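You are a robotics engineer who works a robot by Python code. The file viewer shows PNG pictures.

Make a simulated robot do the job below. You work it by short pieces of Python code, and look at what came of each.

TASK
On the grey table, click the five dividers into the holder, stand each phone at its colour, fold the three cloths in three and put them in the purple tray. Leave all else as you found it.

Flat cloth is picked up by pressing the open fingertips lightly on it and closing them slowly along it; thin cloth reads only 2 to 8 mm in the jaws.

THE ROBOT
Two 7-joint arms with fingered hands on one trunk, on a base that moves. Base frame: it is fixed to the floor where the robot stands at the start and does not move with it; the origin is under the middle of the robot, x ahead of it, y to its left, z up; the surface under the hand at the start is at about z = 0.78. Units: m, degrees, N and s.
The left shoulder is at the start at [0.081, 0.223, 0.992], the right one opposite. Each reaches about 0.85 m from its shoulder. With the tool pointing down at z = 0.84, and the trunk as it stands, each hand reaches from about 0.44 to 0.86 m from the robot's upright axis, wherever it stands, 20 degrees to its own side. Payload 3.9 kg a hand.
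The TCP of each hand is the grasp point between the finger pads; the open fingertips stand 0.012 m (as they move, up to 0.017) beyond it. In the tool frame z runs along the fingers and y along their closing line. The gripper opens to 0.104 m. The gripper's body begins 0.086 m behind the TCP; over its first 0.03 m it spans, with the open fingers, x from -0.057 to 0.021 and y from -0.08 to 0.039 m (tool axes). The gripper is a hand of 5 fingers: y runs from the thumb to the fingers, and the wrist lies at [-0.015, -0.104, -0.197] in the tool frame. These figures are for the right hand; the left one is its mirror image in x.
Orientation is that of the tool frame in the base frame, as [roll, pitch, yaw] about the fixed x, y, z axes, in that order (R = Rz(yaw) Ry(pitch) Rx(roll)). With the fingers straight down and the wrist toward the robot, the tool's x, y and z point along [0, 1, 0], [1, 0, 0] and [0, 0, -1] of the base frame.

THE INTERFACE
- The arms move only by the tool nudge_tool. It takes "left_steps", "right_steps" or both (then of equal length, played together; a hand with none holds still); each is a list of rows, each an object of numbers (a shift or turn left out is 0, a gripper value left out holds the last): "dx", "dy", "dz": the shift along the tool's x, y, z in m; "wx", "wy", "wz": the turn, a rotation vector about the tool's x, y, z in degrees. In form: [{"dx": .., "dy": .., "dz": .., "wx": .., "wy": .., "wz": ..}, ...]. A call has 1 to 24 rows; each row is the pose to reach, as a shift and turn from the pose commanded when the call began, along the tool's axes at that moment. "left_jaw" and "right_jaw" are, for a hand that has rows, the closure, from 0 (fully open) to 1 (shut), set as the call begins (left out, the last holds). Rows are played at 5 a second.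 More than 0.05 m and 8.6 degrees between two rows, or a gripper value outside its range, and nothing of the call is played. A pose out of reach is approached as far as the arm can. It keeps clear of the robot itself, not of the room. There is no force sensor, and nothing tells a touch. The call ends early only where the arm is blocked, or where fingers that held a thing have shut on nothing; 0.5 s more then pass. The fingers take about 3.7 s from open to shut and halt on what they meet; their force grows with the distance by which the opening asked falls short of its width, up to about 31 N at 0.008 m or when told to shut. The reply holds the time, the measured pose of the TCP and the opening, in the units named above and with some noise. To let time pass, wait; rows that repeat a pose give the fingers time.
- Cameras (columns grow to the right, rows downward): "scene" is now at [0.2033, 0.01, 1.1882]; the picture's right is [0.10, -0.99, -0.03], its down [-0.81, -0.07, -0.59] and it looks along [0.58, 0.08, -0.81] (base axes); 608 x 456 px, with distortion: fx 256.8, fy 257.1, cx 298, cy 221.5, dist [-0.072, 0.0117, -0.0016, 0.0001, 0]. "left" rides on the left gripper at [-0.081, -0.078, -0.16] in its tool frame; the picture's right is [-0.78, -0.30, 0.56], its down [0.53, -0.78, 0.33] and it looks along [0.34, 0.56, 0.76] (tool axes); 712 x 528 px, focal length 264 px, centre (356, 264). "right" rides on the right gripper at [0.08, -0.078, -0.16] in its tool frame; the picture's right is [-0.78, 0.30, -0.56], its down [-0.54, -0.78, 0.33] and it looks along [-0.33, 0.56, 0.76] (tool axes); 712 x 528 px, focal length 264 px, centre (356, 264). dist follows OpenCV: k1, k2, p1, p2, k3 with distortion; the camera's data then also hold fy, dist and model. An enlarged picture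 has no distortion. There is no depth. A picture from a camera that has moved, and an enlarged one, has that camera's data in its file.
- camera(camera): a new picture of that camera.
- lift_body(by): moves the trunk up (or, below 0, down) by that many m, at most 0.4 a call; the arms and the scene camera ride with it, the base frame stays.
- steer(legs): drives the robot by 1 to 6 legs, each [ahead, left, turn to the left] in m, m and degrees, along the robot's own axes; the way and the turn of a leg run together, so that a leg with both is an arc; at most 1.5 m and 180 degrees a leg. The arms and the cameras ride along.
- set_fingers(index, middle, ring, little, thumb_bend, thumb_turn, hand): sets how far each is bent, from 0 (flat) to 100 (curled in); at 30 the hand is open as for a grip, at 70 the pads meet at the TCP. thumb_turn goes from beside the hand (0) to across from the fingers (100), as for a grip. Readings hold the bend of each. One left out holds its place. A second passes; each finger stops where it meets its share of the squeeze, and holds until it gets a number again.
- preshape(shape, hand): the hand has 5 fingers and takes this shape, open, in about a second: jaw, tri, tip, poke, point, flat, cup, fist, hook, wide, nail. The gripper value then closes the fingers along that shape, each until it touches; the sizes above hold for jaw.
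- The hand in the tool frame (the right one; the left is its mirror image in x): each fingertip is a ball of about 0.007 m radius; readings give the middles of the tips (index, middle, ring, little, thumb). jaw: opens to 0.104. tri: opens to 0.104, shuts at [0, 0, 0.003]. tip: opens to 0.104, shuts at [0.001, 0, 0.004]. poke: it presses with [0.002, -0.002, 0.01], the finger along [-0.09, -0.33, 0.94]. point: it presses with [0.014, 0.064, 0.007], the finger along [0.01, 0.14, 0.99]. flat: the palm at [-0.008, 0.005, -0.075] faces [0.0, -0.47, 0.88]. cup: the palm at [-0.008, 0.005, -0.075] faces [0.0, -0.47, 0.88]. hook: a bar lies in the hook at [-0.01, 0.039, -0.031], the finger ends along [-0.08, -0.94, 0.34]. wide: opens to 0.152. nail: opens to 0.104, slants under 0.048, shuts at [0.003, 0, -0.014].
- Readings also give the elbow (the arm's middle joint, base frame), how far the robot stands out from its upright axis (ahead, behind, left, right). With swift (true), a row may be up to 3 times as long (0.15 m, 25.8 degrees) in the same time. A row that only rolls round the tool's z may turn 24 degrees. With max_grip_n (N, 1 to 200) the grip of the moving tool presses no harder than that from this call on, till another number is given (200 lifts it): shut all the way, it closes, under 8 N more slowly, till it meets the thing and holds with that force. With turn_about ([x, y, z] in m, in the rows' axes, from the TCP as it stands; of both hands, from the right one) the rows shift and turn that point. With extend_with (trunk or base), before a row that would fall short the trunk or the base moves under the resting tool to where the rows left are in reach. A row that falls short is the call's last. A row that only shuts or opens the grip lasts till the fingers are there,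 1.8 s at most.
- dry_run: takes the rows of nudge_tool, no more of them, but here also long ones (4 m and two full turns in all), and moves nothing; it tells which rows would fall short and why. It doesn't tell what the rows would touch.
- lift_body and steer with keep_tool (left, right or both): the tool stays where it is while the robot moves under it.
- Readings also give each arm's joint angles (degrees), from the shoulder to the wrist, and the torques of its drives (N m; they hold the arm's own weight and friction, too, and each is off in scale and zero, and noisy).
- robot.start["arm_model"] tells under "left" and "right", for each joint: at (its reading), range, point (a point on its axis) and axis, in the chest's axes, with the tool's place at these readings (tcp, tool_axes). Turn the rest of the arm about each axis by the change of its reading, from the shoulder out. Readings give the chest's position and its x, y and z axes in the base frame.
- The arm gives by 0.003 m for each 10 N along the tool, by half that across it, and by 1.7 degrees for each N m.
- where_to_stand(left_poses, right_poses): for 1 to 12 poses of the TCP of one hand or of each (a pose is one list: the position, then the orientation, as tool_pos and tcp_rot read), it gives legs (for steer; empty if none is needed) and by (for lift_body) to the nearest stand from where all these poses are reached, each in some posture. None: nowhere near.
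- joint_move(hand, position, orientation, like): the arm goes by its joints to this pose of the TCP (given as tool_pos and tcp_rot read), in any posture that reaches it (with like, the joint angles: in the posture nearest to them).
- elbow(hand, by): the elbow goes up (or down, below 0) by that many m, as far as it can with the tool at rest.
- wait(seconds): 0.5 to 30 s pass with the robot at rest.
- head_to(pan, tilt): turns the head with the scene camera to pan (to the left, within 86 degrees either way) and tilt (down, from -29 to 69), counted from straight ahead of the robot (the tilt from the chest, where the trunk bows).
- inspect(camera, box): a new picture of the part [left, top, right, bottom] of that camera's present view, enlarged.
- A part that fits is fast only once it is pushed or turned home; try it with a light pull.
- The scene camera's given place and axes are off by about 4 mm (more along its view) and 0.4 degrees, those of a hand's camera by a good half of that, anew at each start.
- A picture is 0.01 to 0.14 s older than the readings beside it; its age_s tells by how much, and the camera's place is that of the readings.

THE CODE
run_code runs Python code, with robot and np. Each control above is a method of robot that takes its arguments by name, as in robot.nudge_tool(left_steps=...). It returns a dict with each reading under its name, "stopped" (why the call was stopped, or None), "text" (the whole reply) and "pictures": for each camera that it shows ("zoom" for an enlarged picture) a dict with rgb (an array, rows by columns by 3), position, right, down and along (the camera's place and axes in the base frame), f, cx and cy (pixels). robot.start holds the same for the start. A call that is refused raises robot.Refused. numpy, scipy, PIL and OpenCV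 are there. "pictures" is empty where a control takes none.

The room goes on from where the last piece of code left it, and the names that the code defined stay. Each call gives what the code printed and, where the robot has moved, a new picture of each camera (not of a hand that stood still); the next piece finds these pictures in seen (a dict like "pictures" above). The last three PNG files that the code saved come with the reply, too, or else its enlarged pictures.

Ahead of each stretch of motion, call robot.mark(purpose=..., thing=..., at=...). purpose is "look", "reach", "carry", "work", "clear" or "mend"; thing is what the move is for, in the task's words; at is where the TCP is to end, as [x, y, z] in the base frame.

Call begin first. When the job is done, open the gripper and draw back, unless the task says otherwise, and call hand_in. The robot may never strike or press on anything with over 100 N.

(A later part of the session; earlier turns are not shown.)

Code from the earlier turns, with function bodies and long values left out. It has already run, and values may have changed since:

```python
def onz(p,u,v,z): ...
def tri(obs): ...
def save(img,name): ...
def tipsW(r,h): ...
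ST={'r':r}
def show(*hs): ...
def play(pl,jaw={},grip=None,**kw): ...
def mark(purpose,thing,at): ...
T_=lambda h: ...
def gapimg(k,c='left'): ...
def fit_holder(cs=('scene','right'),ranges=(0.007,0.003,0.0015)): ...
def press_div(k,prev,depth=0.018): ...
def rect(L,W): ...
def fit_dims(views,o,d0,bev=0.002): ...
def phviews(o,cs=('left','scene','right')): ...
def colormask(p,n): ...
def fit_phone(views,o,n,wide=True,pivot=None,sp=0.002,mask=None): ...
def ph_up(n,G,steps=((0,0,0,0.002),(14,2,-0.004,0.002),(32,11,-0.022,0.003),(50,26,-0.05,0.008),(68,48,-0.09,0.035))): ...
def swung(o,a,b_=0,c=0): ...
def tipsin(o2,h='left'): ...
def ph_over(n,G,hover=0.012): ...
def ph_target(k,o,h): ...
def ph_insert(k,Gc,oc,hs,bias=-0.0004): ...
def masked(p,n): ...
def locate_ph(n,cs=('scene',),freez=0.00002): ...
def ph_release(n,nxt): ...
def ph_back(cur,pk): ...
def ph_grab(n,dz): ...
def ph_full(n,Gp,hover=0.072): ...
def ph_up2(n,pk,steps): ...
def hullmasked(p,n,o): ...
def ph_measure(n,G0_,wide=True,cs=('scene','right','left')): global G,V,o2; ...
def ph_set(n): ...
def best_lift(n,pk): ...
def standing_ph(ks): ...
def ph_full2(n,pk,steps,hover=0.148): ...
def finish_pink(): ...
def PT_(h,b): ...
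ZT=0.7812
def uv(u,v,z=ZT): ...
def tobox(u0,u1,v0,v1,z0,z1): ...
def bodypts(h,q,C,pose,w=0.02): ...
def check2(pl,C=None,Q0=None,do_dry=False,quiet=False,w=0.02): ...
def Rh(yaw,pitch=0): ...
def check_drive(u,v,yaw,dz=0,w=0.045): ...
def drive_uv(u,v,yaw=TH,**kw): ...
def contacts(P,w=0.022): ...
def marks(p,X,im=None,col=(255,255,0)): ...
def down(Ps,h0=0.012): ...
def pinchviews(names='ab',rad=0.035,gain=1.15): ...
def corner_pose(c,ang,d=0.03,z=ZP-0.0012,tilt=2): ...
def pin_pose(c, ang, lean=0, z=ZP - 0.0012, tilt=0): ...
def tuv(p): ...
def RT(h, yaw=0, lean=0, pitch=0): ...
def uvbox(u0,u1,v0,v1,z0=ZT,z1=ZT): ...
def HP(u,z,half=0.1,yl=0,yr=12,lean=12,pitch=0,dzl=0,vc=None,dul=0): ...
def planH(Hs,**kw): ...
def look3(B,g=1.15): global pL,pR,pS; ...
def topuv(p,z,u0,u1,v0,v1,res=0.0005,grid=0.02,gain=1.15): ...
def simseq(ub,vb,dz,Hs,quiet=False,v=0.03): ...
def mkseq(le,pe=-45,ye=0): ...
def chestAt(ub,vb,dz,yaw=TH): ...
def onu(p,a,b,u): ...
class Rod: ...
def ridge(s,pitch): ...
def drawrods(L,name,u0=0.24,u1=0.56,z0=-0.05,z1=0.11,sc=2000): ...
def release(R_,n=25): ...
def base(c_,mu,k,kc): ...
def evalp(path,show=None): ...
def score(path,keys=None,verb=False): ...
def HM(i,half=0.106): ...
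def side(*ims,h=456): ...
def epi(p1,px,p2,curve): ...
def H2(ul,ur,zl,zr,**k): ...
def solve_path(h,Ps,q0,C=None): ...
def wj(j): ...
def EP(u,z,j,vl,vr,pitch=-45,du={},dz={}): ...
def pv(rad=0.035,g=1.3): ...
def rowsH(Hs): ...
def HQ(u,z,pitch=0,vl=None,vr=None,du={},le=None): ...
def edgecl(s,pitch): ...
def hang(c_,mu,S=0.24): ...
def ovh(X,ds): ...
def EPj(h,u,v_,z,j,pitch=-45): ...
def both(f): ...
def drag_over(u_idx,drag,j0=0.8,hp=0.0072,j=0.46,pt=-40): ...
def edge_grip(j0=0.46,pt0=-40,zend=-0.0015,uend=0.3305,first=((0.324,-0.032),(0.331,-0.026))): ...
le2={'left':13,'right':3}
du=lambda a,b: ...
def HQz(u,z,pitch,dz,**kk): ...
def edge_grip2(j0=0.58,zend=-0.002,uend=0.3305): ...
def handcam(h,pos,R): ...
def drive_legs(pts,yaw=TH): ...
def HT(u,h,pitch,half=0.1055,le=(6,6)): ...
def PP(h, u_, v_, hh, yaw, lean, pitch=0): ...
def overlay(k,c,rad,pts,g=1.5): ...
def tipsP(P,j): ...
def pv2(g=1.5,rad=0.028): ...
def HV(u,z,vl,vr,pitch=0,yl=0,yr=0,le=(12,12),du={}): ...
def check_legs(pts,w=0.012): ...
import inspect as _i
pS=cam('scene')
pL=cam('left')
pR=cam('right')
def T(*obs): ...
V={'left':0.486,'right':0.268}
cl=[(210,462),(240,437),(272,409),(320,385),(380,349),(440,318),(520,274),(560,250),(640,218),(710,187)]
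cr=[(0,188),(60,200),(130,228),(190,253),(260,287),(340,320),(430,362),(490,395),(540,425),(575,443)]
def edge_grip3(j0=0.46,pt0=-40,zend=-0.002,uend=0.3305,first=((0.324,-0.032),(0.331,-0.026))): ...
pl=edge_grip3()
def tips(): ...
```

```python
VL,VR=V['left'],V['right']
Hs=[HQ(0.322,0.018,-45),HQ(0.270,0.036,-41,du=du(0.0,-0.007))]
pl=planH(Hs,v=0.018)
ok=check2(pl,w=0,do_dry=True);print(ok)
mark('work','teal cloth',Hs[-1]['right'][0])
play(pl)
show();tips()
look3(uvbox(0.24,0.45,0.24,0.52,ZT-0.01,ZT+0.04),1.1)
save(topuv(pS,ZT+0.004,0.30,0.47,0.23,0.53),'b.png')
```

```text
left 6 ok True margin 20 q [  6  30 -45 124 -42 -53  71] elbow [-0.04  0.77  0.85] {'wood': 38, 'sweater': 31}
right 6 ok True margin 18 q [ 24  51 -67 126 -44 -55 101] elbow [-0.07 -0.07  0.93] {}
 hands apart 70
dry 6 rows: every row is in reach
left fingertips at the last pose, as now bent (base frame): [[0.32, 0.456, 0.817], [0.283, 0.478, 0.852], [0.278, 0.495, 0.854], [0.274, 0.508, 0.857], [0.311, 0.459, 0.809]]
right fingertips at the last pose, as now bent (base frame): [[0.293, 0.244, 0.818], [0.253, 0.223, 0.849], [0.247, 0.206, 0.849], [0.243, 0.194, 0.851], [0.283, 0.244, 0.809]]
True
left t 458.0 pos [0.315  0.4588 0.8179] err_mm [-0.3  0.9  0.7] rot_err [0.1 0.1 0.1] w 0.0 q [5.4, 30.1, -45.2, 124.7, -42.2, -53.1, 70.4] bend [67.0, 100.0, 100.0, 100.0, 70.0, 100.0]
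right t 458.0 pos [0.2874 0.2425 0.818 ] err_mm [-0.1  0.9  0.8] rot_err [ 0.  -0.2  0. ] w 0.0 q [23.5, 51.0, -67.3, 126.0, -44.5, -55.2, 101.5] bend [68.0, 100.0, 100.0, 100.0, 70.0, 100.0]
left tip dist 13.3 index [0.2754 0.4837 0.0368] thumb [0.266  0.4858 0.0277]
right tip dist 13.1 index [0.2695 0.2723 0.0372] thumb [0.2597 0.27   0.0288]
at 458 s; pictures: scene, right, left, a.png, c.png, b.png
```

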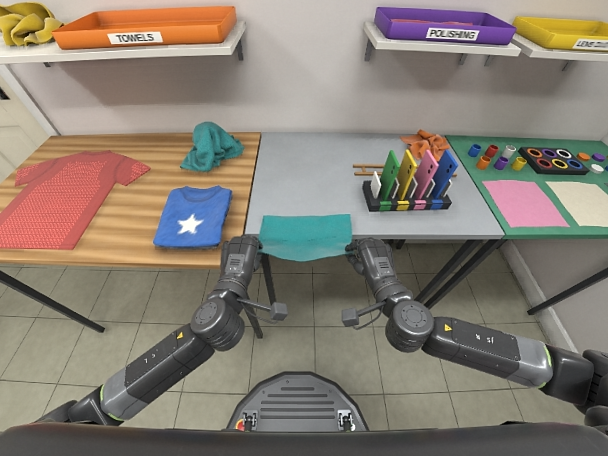

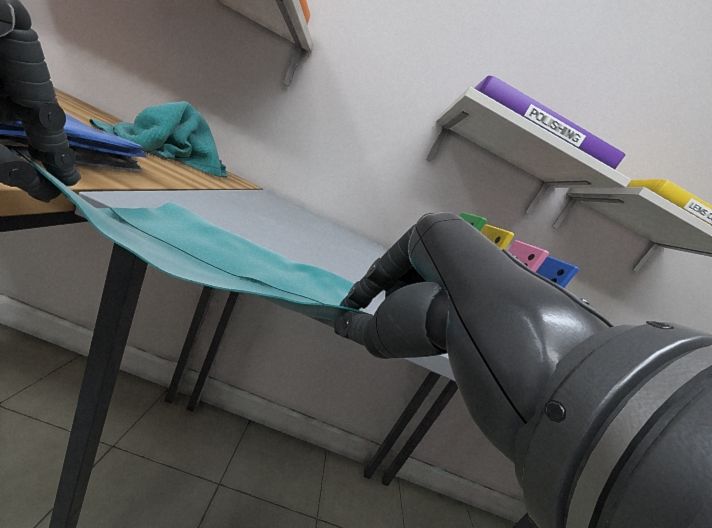

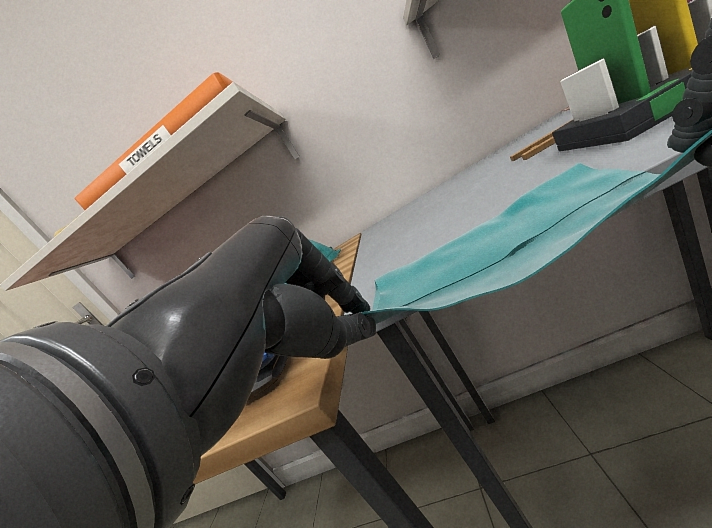

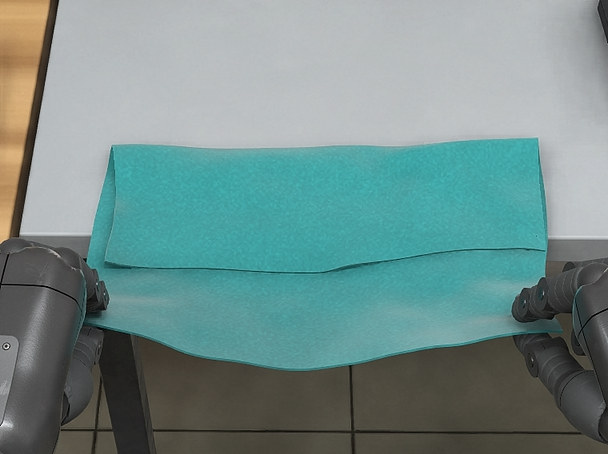

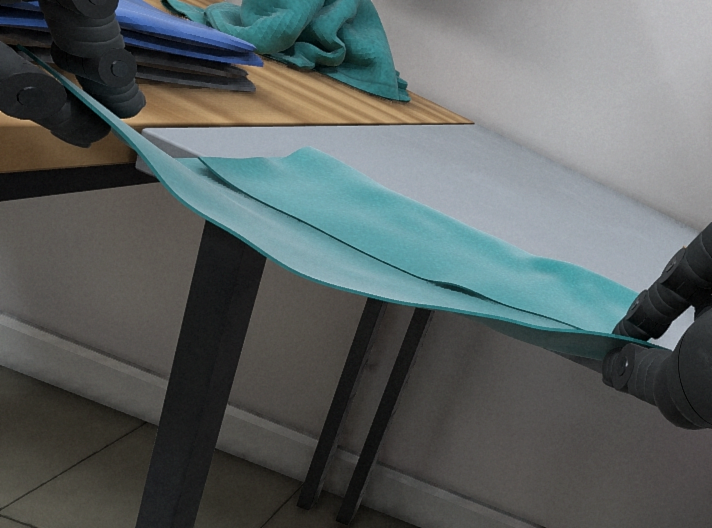

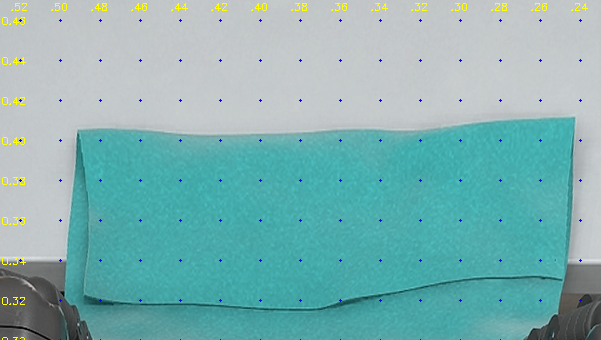

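```python
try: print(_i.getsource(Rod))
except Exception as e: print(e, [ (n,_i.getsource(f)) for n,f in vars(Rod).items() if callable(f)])
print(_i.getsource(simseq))
cr=[(200,157),(230,182),(300,218),(370,253),(430,281),(470,291),(520,308),(590,330)]
for px in ((106,262),(150,267),(250,271),(320,272),(400,260),(470,250),(540,249)):
    b,e2=epi(pS,px,pR,cr); print('flap',px,np.round(b-[0,0,ZT],4),e2)
cr=[(30,55),(80,100),(130,145),(160,183),(200,216),(260,252),(330,286),(400,303),(470,315),(540,329),(600,336),(650,342)]
for px in ((100,328),(200,357),(300,370),(400,355),(480,340),(540,333)):
    b,e2=epi(pS,px,pR,cr); print('hem',px,np.round(b-[0,0,ZT],4),e2)
for nm,obs in (('ridgeL',[(pS,112,145),(pR,305,148)]),('flapL',[(pS,105,262),(pR,199,157)])):
    X,e=tri(obs); print(nm,np.round(tuv(X)-[0,0,ZT],4),e)
```

```text
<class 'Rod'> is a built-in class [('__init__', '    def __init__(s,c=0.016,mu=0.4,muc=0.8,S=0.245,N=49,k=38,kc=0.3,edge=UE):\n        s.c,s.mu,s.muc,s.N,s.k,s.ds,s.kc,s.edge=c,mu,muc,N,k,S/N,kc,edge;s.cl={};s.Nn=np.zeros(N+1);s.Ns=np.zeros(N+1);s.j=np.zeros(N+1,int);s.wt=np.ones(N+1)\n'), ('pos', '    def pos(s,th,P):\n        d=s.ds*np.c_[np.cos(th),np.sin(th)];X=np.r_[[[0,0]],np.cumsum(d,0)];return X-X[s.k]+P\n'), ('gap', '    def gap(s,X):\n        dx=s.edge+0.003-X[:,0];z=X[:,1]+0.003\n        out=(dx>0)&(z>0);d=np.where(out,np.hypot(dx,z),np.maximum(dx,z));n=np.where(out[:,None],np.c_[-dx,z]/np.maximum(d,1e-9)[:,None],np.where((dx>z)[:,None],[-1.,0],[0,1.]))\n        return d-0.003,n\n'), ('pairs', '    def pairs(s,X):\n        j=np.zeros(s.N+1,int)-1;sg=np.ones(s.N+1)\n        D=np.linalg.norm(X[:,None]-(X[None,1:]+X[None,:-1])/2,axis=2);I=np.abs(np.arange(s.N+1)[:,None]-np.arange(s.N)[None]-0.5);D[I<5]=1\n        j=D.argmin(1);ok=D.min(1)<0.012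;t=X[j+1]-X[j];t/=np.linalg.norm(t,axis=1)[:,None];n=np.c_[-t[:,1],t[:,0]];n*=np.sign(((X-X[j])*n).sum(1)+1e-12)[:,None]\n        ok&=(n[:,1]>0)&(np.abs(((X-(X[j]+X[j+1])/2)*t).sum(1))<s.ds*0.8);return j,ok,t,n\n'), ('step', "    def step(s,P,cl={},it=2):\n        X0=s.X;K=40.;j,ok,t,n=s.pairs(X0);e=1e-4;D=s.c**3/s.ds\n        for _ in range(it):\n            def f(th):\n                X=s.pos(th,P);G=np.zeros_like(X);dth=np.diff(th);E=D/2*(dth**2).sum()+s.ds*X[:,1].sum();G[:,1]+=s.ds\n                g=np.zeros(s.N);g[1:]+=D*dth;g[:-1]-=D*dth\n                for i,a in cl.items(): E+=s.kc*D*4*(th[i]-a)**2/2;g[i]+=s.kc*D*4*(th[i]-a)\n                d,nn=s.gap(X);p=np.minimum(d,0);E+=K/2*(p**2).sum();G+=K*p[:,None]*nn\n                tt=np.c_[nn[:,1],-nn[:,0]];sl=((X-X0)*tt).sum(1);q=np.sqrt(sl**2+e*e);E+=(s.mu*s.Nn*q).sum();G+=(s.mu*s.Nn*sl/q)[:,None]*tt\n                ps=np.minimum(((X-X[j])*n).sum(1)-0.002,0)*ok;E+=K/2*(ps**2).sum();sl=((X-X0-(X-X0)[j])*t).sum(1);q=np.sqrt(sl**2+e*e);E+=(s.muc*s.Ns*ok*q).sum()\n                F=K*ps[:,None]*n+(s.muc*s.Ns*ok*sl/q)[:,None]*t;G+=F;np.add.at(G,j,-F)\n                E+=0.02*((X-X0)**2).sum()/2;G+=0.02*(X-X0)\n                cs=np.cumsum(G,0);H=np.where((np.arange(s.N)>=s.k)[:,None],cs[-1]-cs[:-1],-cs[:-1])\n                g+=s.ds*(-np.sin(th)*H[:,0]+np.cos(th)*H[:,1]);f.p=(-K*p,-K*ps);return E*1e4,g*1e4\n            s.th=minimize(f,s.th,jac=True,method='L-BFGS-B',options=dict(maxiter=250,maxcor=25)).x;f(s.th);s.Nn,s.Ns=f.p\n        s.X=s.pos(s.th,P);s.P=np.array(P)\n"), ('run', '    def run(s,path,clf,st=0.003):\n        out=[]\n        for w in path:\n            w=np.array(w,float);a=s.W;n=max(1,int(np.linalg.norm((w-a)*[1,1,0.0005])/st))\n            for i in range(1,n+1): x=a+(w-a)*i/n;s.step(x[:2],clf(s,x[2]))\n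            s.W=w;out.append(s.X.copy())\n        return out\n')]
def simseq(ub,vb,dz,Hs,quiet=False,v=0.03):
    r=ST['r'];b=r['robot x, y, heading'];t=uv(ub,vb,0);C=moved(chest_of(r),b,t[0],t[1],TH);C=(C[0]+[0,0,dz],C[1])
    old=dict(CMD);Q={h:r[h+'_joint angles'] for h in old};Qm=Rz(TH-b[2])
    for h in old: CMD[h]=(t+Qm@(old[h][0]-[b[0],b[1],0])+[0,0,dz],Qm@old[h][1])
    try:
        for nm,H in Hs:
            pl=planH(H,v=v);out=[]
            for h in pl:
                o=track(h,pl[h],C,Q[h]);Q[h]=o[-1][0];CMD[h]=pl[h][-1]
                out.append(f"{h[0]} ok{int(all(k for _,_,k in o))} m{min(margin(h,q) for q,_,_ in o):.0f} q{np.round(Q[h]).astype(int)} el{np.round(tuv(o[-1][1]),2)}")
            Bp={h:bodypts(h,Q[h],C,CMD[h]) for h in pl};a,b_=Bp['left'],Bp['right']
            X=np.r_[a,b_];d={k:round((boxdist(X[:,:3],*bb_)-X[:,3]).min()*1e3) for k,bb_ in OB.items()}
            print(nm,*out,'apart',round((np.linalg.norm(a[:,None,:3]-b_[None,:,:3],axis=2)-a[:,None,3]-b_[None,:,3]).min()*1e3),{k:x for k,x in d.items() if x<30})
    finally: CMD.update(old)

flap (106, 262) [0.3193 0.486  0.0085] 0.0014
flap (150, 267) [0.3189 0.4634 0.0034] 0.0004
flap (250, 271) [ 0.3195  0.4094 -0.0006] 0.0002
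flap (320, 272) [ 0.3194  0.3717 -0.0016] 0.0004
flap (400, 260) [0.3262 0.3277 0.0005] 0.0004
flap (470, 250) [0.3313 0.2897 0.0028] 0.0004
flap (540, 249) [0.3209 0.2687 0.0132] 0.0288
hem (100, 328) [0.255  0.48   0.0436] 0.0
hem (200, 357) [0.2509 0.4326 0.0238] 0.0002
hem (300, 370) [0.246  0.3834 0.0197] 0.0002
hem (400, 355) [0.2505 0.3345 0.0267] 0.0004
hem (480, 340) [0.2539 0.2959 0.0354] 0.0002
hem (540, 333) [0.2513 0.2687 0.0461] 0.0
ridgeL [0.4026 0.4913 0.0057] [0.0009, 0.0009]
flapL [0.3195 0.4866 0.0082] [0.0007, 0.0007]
at 458 s; pictures: none, as the robot has not moved
```

```python
Hs=[HQ(0.282,0.054,-32,du=du(0,-0.005)),HQ(0.304,0.065,-20,du=du(0,-0.003)),HQ(0.333,0.066,-3,du=du(0,-0.001),le={'left':10,'right':10}),HQ(0.361,0.055,15,le=le2,du=du(0,0.001)),HQ(0.378,0.039,27,le=le2,du=du(0,0.003)),HQ(0.390,0.025,32,le=le2,du=du(0,0.004))]
pl=planH(Hs,v=0.018)
ok=check2(pl,w=0,do_dry=True);print(ok)
if ok:
    mark('work','teal cloth',Hs[-1]['right'][0])
    play(pl)
    show();tips()
    look3(uvbox(0.30,0.45,0.24,0.52,ZT-0.01,ZT+0.03),1.15)
```

```text
left 13 ok True margin 17 q [ 62  15 -48  62  53 -90  39] elbow [0.2  0.67 0.98] {'wood': 30, 'sweater': 24}
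right 13 ok True margin 16 q [ 72  19 -69  59  64 -86  38] elbow [0.16 0.06 1.03] {'holder': 17}
 hands apart 45
dry 13 rows: every row is in reach
left fingertips at the last pose, as now bent (base frame): [[0.436, 0.444, 0.802], [0.464, 0.467, 0.855], [0.465, 0.484, 0.859], [0.466, 0.496, 0.861], [0.425, 0.447, 0.808]]
right fingertips at the last pose, as now bent (base frame): [[0.42, 0.232, 0.8], [0.445, 0.215, 0.857], [0.446, 0.199, 0.864], [0.444, 0.187, 0.868], [0.409, 0.231, 0.808]]
True
left t 461.6 pos [0.4355 0.4476 0.8059] err_mm [ 0.7  1.2 -0.3] rot_err [-0.   0.1  0.1] w 0.0 q [57.6, 11.8, -36.9, 64.1, 43.6, -95.2, 35.7] bend [68.0, 100.0, 100.0, 100.0, 70.0, 100.0]
right t 461.6 pos [0.4175 0.2297 0.8065] err_mm [-0.4  0.7  0.3] rot_err [-0.1 -0.2  0.1] w 0.0 q [71.7, 20.0, -67.6, 62.0, 63.7, -86.6, 38.9] bend [68.0, 100.0, 100.0, 100.0, 70.0, 100.0]
left tip dist 13.1 index [0.3924 0.4857 0.018 ] thumb [0.3815 0.4863 0.0253]
right tip dist 13.7 index [0.3966 0.2707 0.0188] thumb [0.3849 0.2688 0.0258]
at 462 s; pictures: scene, right, left, a.png, b.png, c.png
```

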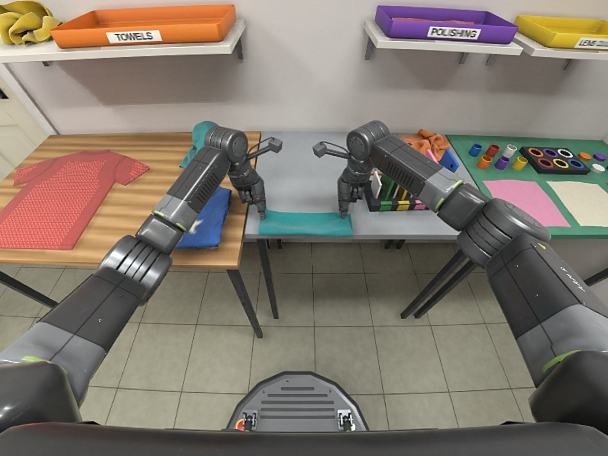

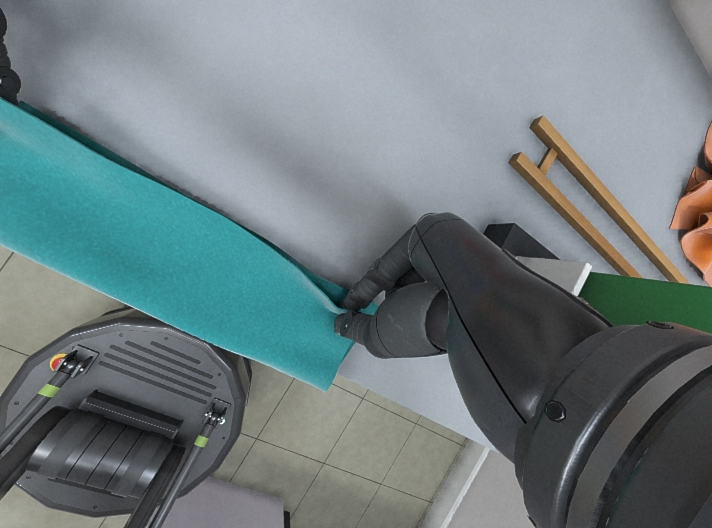

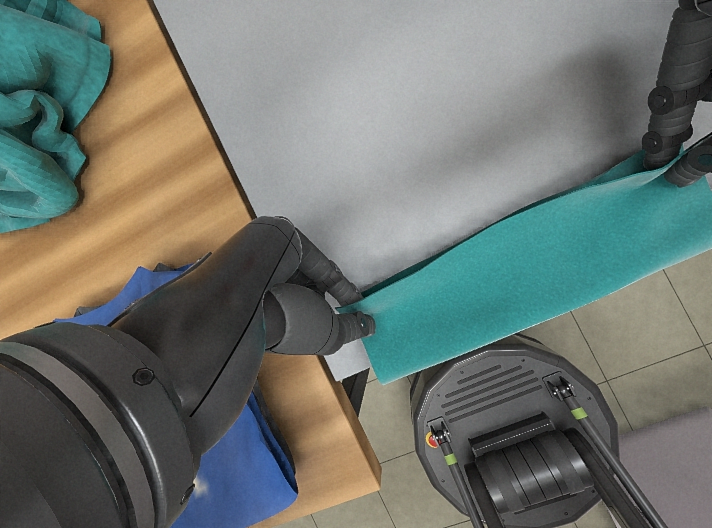

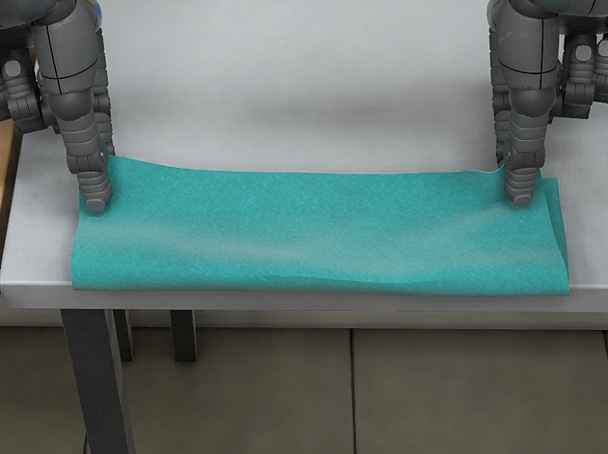

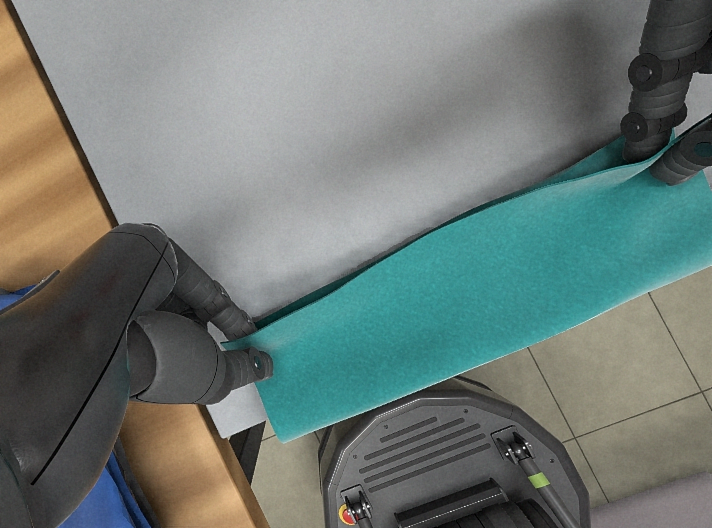

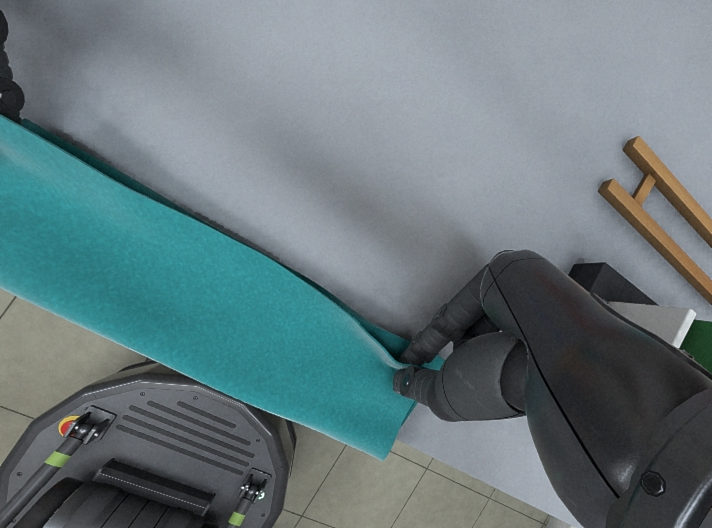

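```python
for nm,obs in (('nearL',[(pS,73,286),(pL,283,442)]),('nearR',[(pS,570,293),(pR,386,460)]),('farR',[(pS,557,179),(pL,674,129)])):
    X,e=tri(obs); print(nm,np.round(tuv(X)-[0,0,ZT],4),e)
cl=[(222,348),(250,337),(300,305),(350,278),(400,248),(450,222),(500,202),(550,185),(600,171),(650,159),(675,138)]
for px in ((115,155),(150,163),(200,170),(300,174),(400,174),(460,171),(490,170)):
    a,e=epi(pS,px,pL,cl); print('top',px,np.round(a-[0,0,ZT],4),e)
for px in ((258,320),(320,288),(400,246),(470,208),(540,182),(620,138)):
    print('far',px,np.round(tuv(onz(pL,*px,ZT+0.006)),4))
for px in ((25,120),(100,158),(200,215),(300,273),(410,340)):
    print('farR',px,np.round(tuv(onz(pR,*px,ZT+0.006)),4))
for px in ((283,442),(400,400),(550,338),(700,272)):
    print('near',px,np.round(tuv(onz(pL,*px,ZT+0.004)),4))
pv2(1.2,0.03)
```

```text
nearL [0.3327 0.4971 0.0124] [0.0006, 0.0006]
nearR [0.3313 0.2459 0.0102] [0.0013, 0.0013]
farR [0.4008 0.247  0.0135] [0.0025, 0.0025]
top (115, 155) [0.4001 0.4786 0.0352] 0.0
top (150, 163) [0.4016 0.461  0.0272] 0.0002
top (200, 170) [0.403  0.4351 0.0203] 0.0002
top (300, 174) [0.4063 0.3824 0.0133] 0.0006
top (400, 174) [0.4041 0.329  0.0161] 0.0002
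top (460, 171) [0.3985 0.2983 0.0253] 0.0002
top (490, 170) [0.3947 0.2837 0.0303] 0.0002
far (258, 320) [0.404  0.4796 0.7872]
far (320, 288) [0.405  0.4374 0.7872]
far (400, 246) [0.4066 0.3864 0.7872]
far (470, 208) [0.4086 0.3445 0.7872]
far (540, 182) [0.4046 0.3078 0.7872]
far (620, 138) [0.407  0.2655 0.7872]
farR (25, 120) [0.4023 0.4901 0.7872]
farR (100, 158) [0.4051 0.46   0.7872]
farR (200, 215) [0.4066 0.4119 0.7872]
farR (300, 273) [0.4078 0.3537 0.7872]
farR (410, 340) [0.4077 0.2731 0.7872]
near (283, 442) [0.3291 0.5    0.7852]
near (400, 400) [0.3253 0.4253 0.7852]
near (550, 338) [0.3251 0.3385 0.7852]
near (700, 272) [0.3268 0.2614 0.7852]
at 462 s; pictures: a.png, b.png
```

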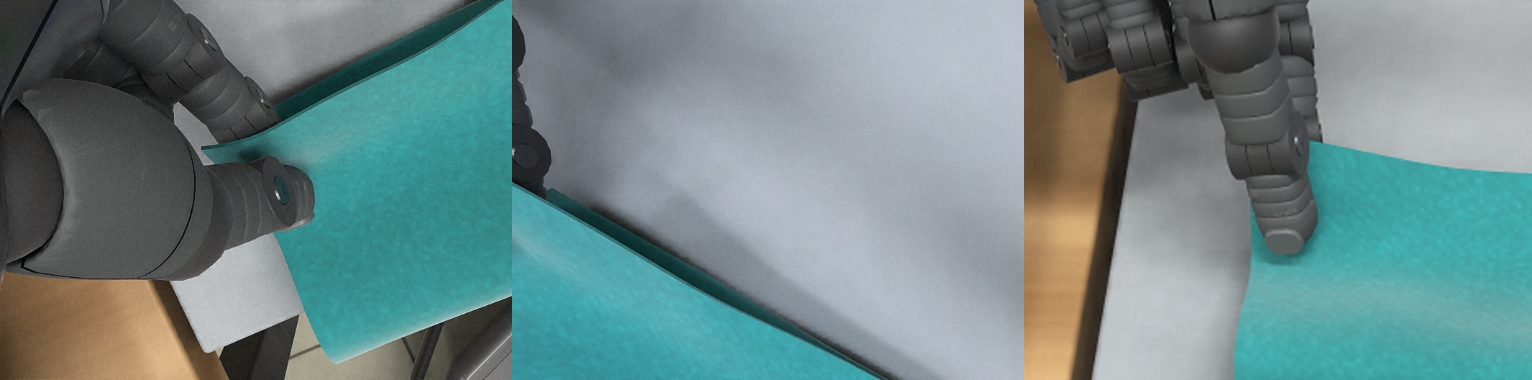

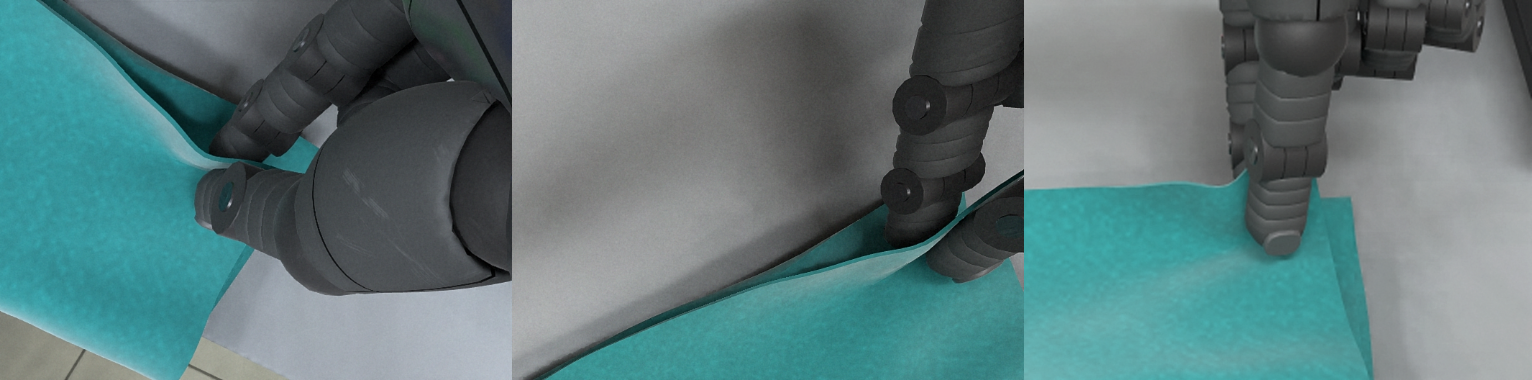

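```python
dz={'left':0.0,'right':-0.0009}
Hs=[HQz(0.391,0.020,32,dz,le=le2,du=du(0,0.004)),HQz(0.3915,0.016,32,dz,le=le2,du=du(0,0.004)),HQz(0.3915,0.0142,32,dz,le=le2,du=du(0,0.004)),HQz(0.389,0.0142,32,dz,le=le2,du=du(0,0.004)),HQz(0.3865,0.0142,32,dz,le=le2,du=du(0,0.004))]
pl=rowsH(Hs)
print(check2(pl,w=0))
r0=ST['r']
play(pl)
show();tips()
look3(uvbox(0.30,0.45,0.24,0.52,ZT-0.01,ZT+0.03),1.15)
```

```text
left 5 ok True margin 22 q [ 60  16 -47  64  52 -90  39] elbow [0.2  0.67 0.97] {'wood': 20, 'sweater': 18}
right 5 ok True margin 29 q [ 71  20 -68  61  63 -85  39] elbow [0.16 0.06 1.02] {'holder': 17}
 hands apart 45
True
left t 463.1 pos [0.4323 0.4479 0.7958] err_mm [1.  1.2 0.4] rot_err [-0.   0.   0.1] w 0.0 q [56.4, 12.0, -37.0, 64.5, 43.2, -94.3, 35.7] bend [68.0, 100.0, 100.0, 100.0, 70.0, 100.0]
right t 463.1 pos [0.4149 0.2302 0.7956] err_mm [0.5 0.9 1.1] rot_err [-0.1 -0.2  0.1] w 0.0 q [70.6, 20.0, -67.7, 62.1, 63.0, -85.6, 39.0] bend [69.0, 100.0, 100.0, 100.0, 70.0, 100.0]
left tip dist 13.2 index [0.3893 0.4851 0.008 ] thumb [0.3783 0.4863 0.0152]
right tip dist 13.7 index [0.394  0.2709 0.0079] thumb [0.3823 0.269  0.0149]
at 463 s; pictures: scene, right, left, a.png, b.png, c.png
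```

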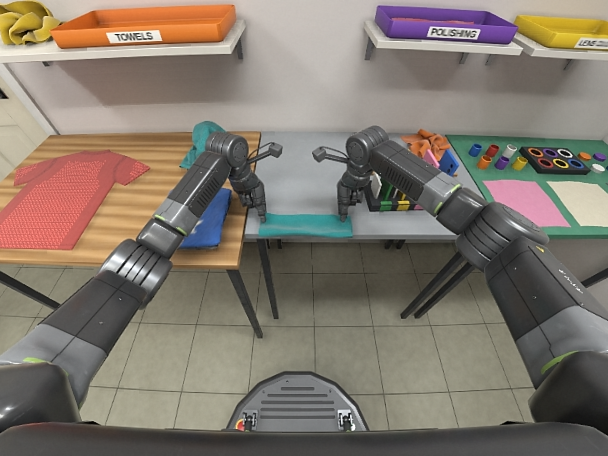

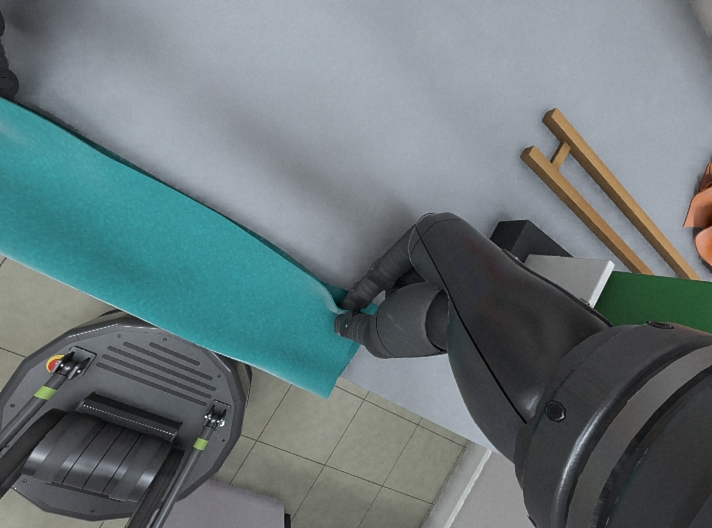

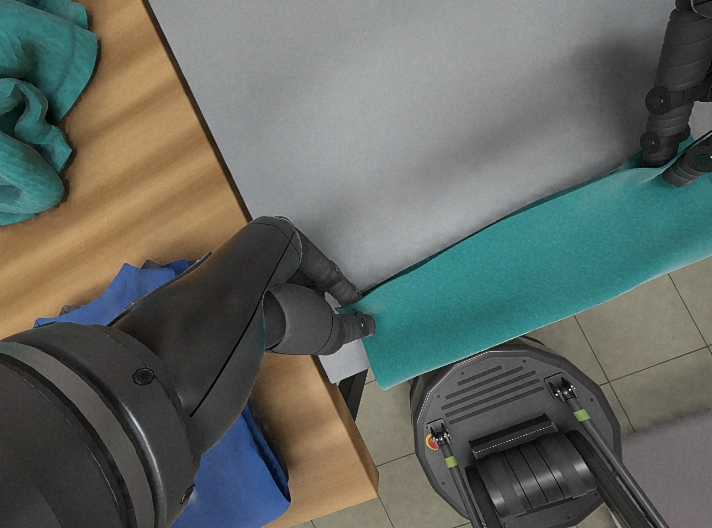

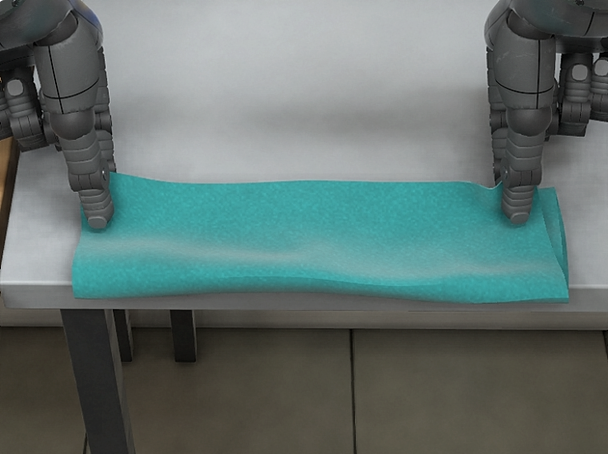

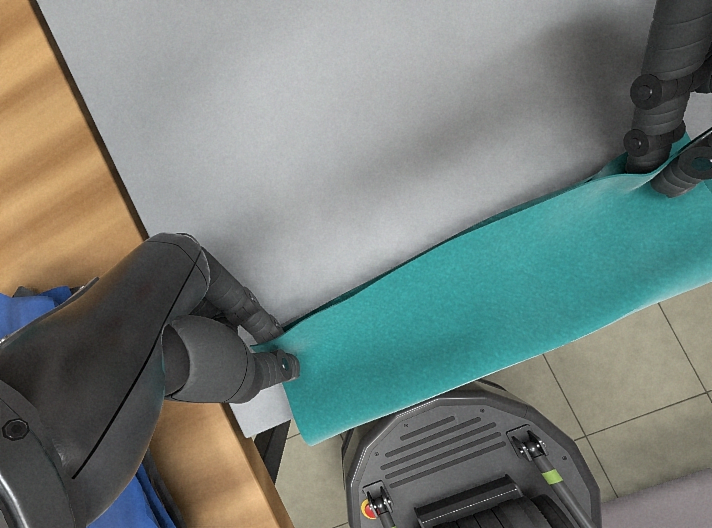

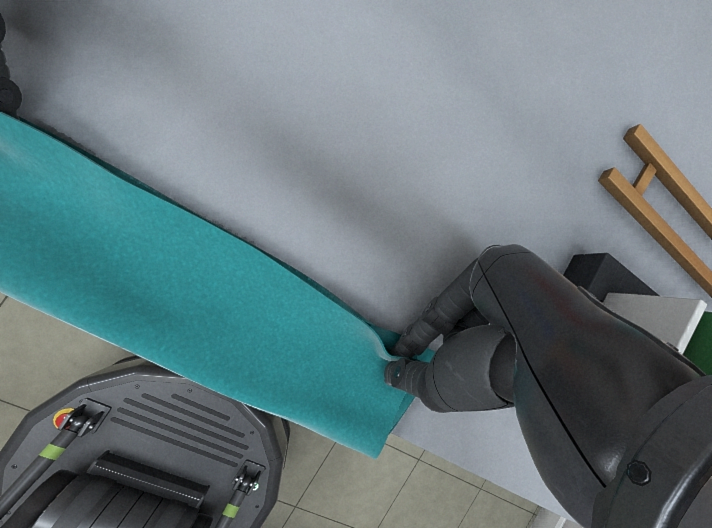

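```python
for nm,obs in (('nearL',[(pS,73,295),(pL,310,446)]),('nearR',[(pS,569,301),(pR,377,459)])):
    X,e=tri(obs); print(nm,np.round(tuv(X)-[0,0,ZT],4),e)
for px in ((285,328),(350,290),(400,263),(470,226),(540,198),(625,153)):
    print('far',px,np.round(tuv(onz(pL,*px,ZT+0.006)),4))
for px in ((310,446),(400,408),(550,350),(700,287)):
    print('near',px,np.round(tuv(onz(pL,*px,ZT+0.004)),4))
for px in ((377,459),(300,423),(150,364),(10,296)):
    print('nearR',px,np.round(tuv(onz(pR,*px,ZT+0.004)),4))
```

```text
nearL [0.3286 0.4966 0.0103] [0.0003, 0.0003]
nearR [0.3273 0.2471 0.0085] [0.0007, 0.0007]
far (285, 328) [0.3993 0.4792 0.7872]
far (350, 290) [0.4029 0.4333 0.7872]
far (400, 263) [0.4043 0.4007 0.7872]
far (470, 226) [0.4058 0.3577 0.7872]
far (540, 198) [0.4027 0.3197 0.7872]
far (625, 153) [0.4045 0.2742 0.7872]
near (310, 446) [0.3258 0.4987 0.7852]
near (400, 408) [0.3261 0.4384 0.7852]
near (550, 350) [0.3239 0.3502 0.7852]
near (700, 287) [0.3243 0.2722 0.7852]
nearR (377, 459) [0.3252 0.2441 0.7852]
nearR (300, 423) [0.3262 0.3014 0.7852]
nearR (150, 364) [0.3225 0.3867 0.7852]
nearR (10, 296) [0.3253 0.4508 0.7852]
at 463 s; pictures: none, as the robot has not moved
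```

```python
play(rowsH([HQz(0.3832,0.0142,32,dz,le=le2,du=du(0,0.0045))]))
d1=du(0,0.0045)
rel=[HQ(u_,z_,32,le=le2,du=d1) for u_,z_ in ((0.3845,0.017),(0.388,0.020),(0.394,0.0235),(0.401,0.028),(0.408,0.036))]
plr=rowsH(rel)
print(check2(plr,w=0.015))
mark('clear','teal cloth',rel[-1]['right'][0])
play(plr,jaw={'left':0.7,'right':0.7})
show();tips()
look3(uvbox(0.30,0.45,0.24,0.52,ZT-0.01,ZT+0.03),1.15)
```

```text
left 5 ok True margin 22 q [ 65  14 -48  57  54 -90  37] elbow [0.21 0.66 1.  ] {'wood': 22, 'sweater': 19}
right 5 ok True margin 29 q [ 74  16 -67  53  64 -86  35] elbow [0.17 0.08 1.04] {'holder': 16}
 hands apart 45
True
left t 465.4 pos [0.4529 0.4457 0.8172] err_mm [0.2 1.  0. ] rot_err [-0.   0.1  0.1] w 0.0309 q [61.1, 10.1, -36.6, 58.3, 43.6, -94.6, 33.5] bend [57.0, 93.0, 95.0, 96.0, 56.0, 100.0]
right t 465.4 pos [0.4364 0.2282 0.8178] err_mm [0.1 1.  0.6] rot_err [ 0.  -0.2  0.1] w 0.0314 q [74.0, 16.9, -66.7, 55.1, 63.7, -86.7, 35.2] bend [57.0, 93.0, 95.0, 96.0, 58.0, 100.0]
left tip dist 45.8 index [0.4248 0.4857 0.0202] thumb [0.3871 0.4863 0.0461]
right tip dist 47.0 index [0.4301 0.2691 0.0215] thumb [0.3907 0.2699 0.0471]
at 465 s; pictures: scene, right, left, a.png, b.png, c.png
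```

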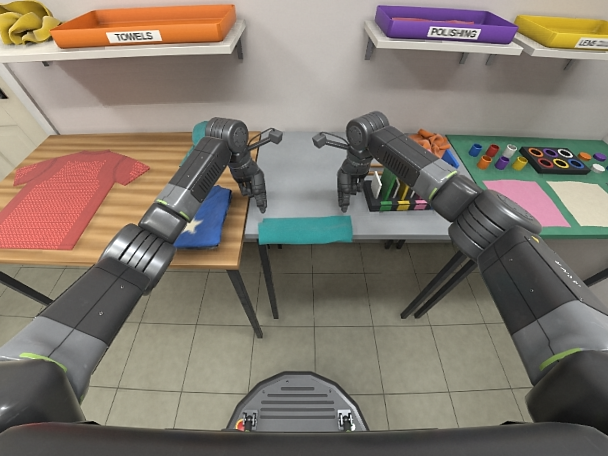

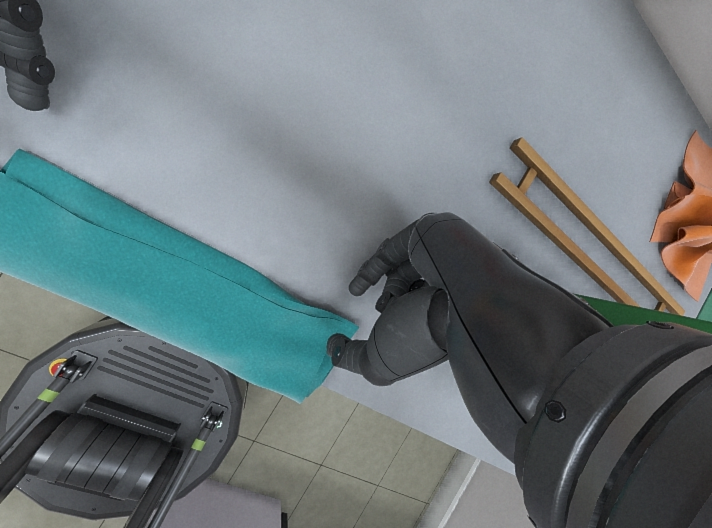

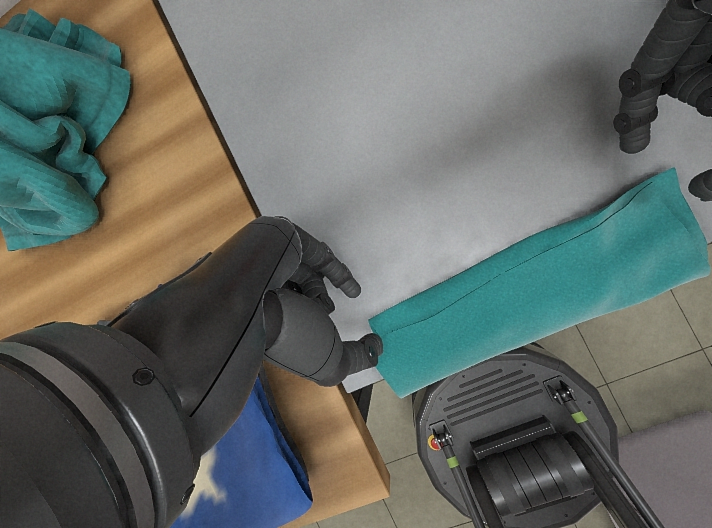

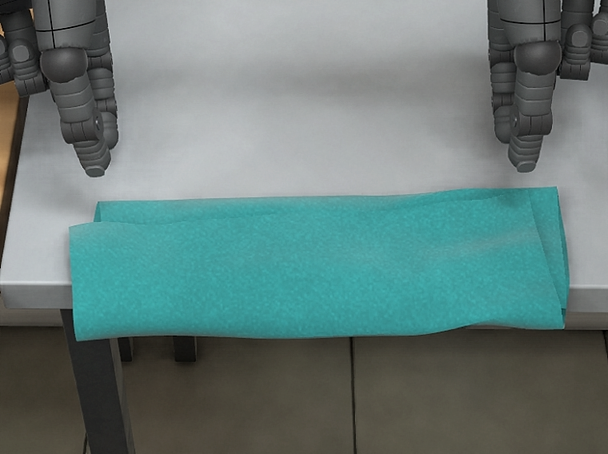

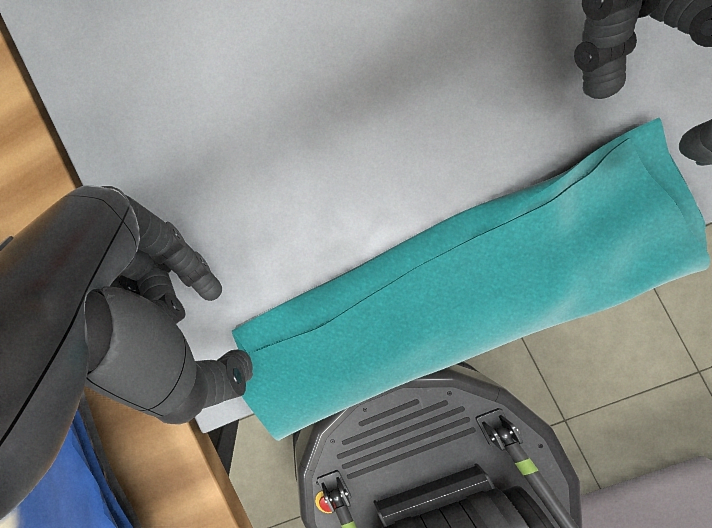

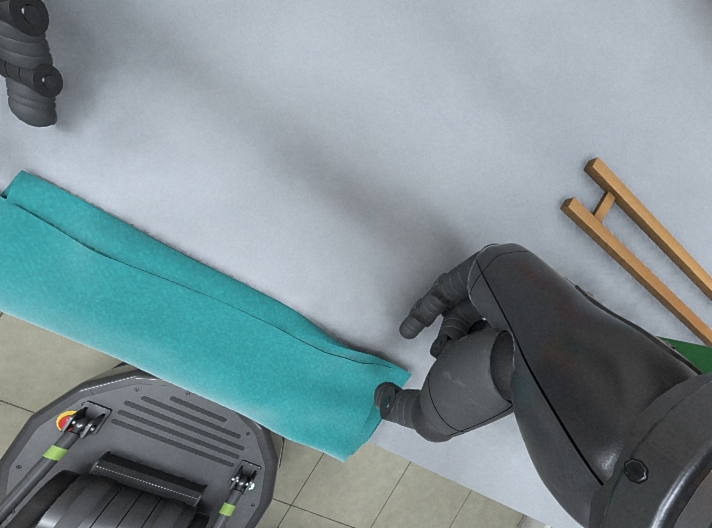

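```python
for nm,obs in (('nearL',[(pS,78,340),(pL,278,440)]),('nearR',[(pS,564,328),(pR,344,461)]),('nearR',[(pS,564,328),(pL,708,268)]),('farL',[(pS,97,201),(pL,232,331),(pR,21,171)]),('farR',[(pS,556,187),(pL,660,119),(pR,410,374)]),('topR',[(pS,527,195),(pL,629,138)])):
    X,e=tri(obs); print(nm,np.round(tuv(X)-[0,0,ZT],4),e)
print('topL',np.round(tuv(onz(pS,69,226,ZT+0.007)),4))
for px in ((255,349),(320,326),(370,293),(450,250),(540,207),(590,172)):
    print('top',px,np.round(tuv(onz(pL,*px,ZT+0.007)),4))
for px in ((232,331),(320,285),(400,242),(470,209),(550,177),(620,138)):
    print('far',px,np.round(tuv(onz(pL,*px,ZT+0.005)),4))
cl=[(278,440),(330,414),(440,370),(520,339),(620,303),(660,285),(708,268)]
for px in ((100,339),(200,338),(300,337),(420,334),(480,325),(530,327)):
    a,e=epi(pS,px,pL,cl); print('near',px,np.round(a-[0,0,ZT],4),e)
```

```text
nearL [ 0.317   0.4964 -0.0124] [0.0011, 0.0011]
nearR [ 0.3201  0.249  -0.0053] [0.0001, 0.0001]
nearR [ 0.3197  0.2486 -0.0038] [0.0008, 0.0008]
farL [0.3958 0.4902 0.0028] [0.0007, 0.0005, 0.0002]
farR [0.403  0.2448 0.0074] [0.0003, 0.0005, 0.0007]
topR [0.3999 0.2594 0.0053] [0.001, 0.001]
topL [0.3754 0.5034 0.7882]
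top (255, 349) [0.3812 0.4811 0.7882]
top (320, 326) [0.3778 0.4408 0.7882]
top (370, 293) [0.3833 0.4075 0.7882]
top (450, 250) [0.3866 0.3595 0.7882]
top (540, 207) [0.3875 0.3104 0.7882]
top (590, 172) [0.3932 0.2823 0.7882]
far (232, 331) [0.3963 0.4892 0.7862]
far (320, 285) [0.399  0.4301 0.7862]
far (400, 242) [0.4018 0.38   0.7862]
far (470, 209) [0.4019 0.34   0.7862]
far (550, 177) [0.3992 0.2983 0.7862]
far (620, 138) [0.4022 0.2615 0.7862]
near (100, 339) [ 0.3177  0.4845 -0.0127] 0.0006
near (200, 338) [ 0.319   0.4328 -0.0134] 0.0012
near (300, 337) [ 0.3191  0.3824 -0.0125] 0.0002
near (420, 334) [ 0.319   0.3215 -0.0092] 0.0002
near (480, 325) [ 0.3204  0.2918 -0.0034] 0.0002
near (530, 327) [ 0.3204  0.2662 -0.0048] 0.0002
at 465 s; pictures: none, as the robot has not moved
```

```python
V={'left':0.477,'right':0.267};VL,VR=0.480,0.2675
Hs=[HQ(0.395,0.062,12,le={'left':11,'right':8}),HQ(0.335,0.068,-22,le={'left':9,'right':14}),both(lambda h:EPj(h,0.288,V[h],0.022,0.48,-42)),both(lambda h:EPj(h,0.286,V[h],-0.004,0.48,-45)),both(lambda h:EPj(h,0.298,V[h],-0.024,0.48,-45)),both(lambda h:EPj(h,0.309,V[h],-0.031,0.48,-45))]
pl=planH(Hs,v=0.03)
ok=check2(pl,do_dry=True,w=0.03);print(ok)
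if ok:
    mark('reach','teal cloth',Hs[-1]['right'][0])
    play(pl,jaw={'left':0.48,'right':0.48})
    show();tips()
    pv2(1.1,0.035)
```

```text
left 14 ok True margin 23 q [ 18  30 -55 107 -51 -50  89] elbow [0.02 0.77 0.86] {'wood': 29, 'sweater': 31}
right 14 ok True margin 22 q [ 24  43 -63 108 -53 -44 110] elbow [-0.05 -0.04  0.91] {'holder': 20}
 hands apart 46
dry 14 rows: every row is in reach
left fingertips at the last pose, as now bent (base frame): [[0.396, 0.442, 0.791], [0.343, 0.462, 0.807], [0.338, 0.481, 0.81], [0.334, 0.493, 0.811], [0.361, 0.445, 0.759]]
right fingertips at the last pose, as now bent (base frame): [[0.375, 0.233, 0.792], [0.321, 0.216, 0.805], [0.315, 0.199, 0.805], [0.31, 0.186, 0.807], [0.341, 0.236, 0.759]]
True
left t 469.5 pos [0.3761 0.4444 0.7779] err_mm [-0.2  1.   0.5] rot_err [-0.2 -0.2 -0. ] w 0.0525 q [12.0, 25.9, -46.7, 107.1, -52.3, -43.8, 83.4] bend [49.0, 93.0, 95.0, 96.0, 50.0, 100.0]
right t 469.5 pos [0.3557 0.2341 0.7782] err_mm [-0.4  1.   0.8] rot_err [-0.   0.   0.1] w 0.0522 q [25.1, 43.5, -63.8, 107.8, -53.1, -44.4, 110.0] bend [49.0, 93.0, 95.0, 96.0, 51.0, 100.0]
left tip dist 69.3 index [0.3589 0.4782 0.0181] thumb [ 0.3093  0.4789 -0.0303]
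right tip dist 70.0 index [0.3587 0.2683 0.019 ] thumb [ 0.3086  0.2679 -0.0299]
at 470 s; pictures: scene, right, left, a.png, b.png
```

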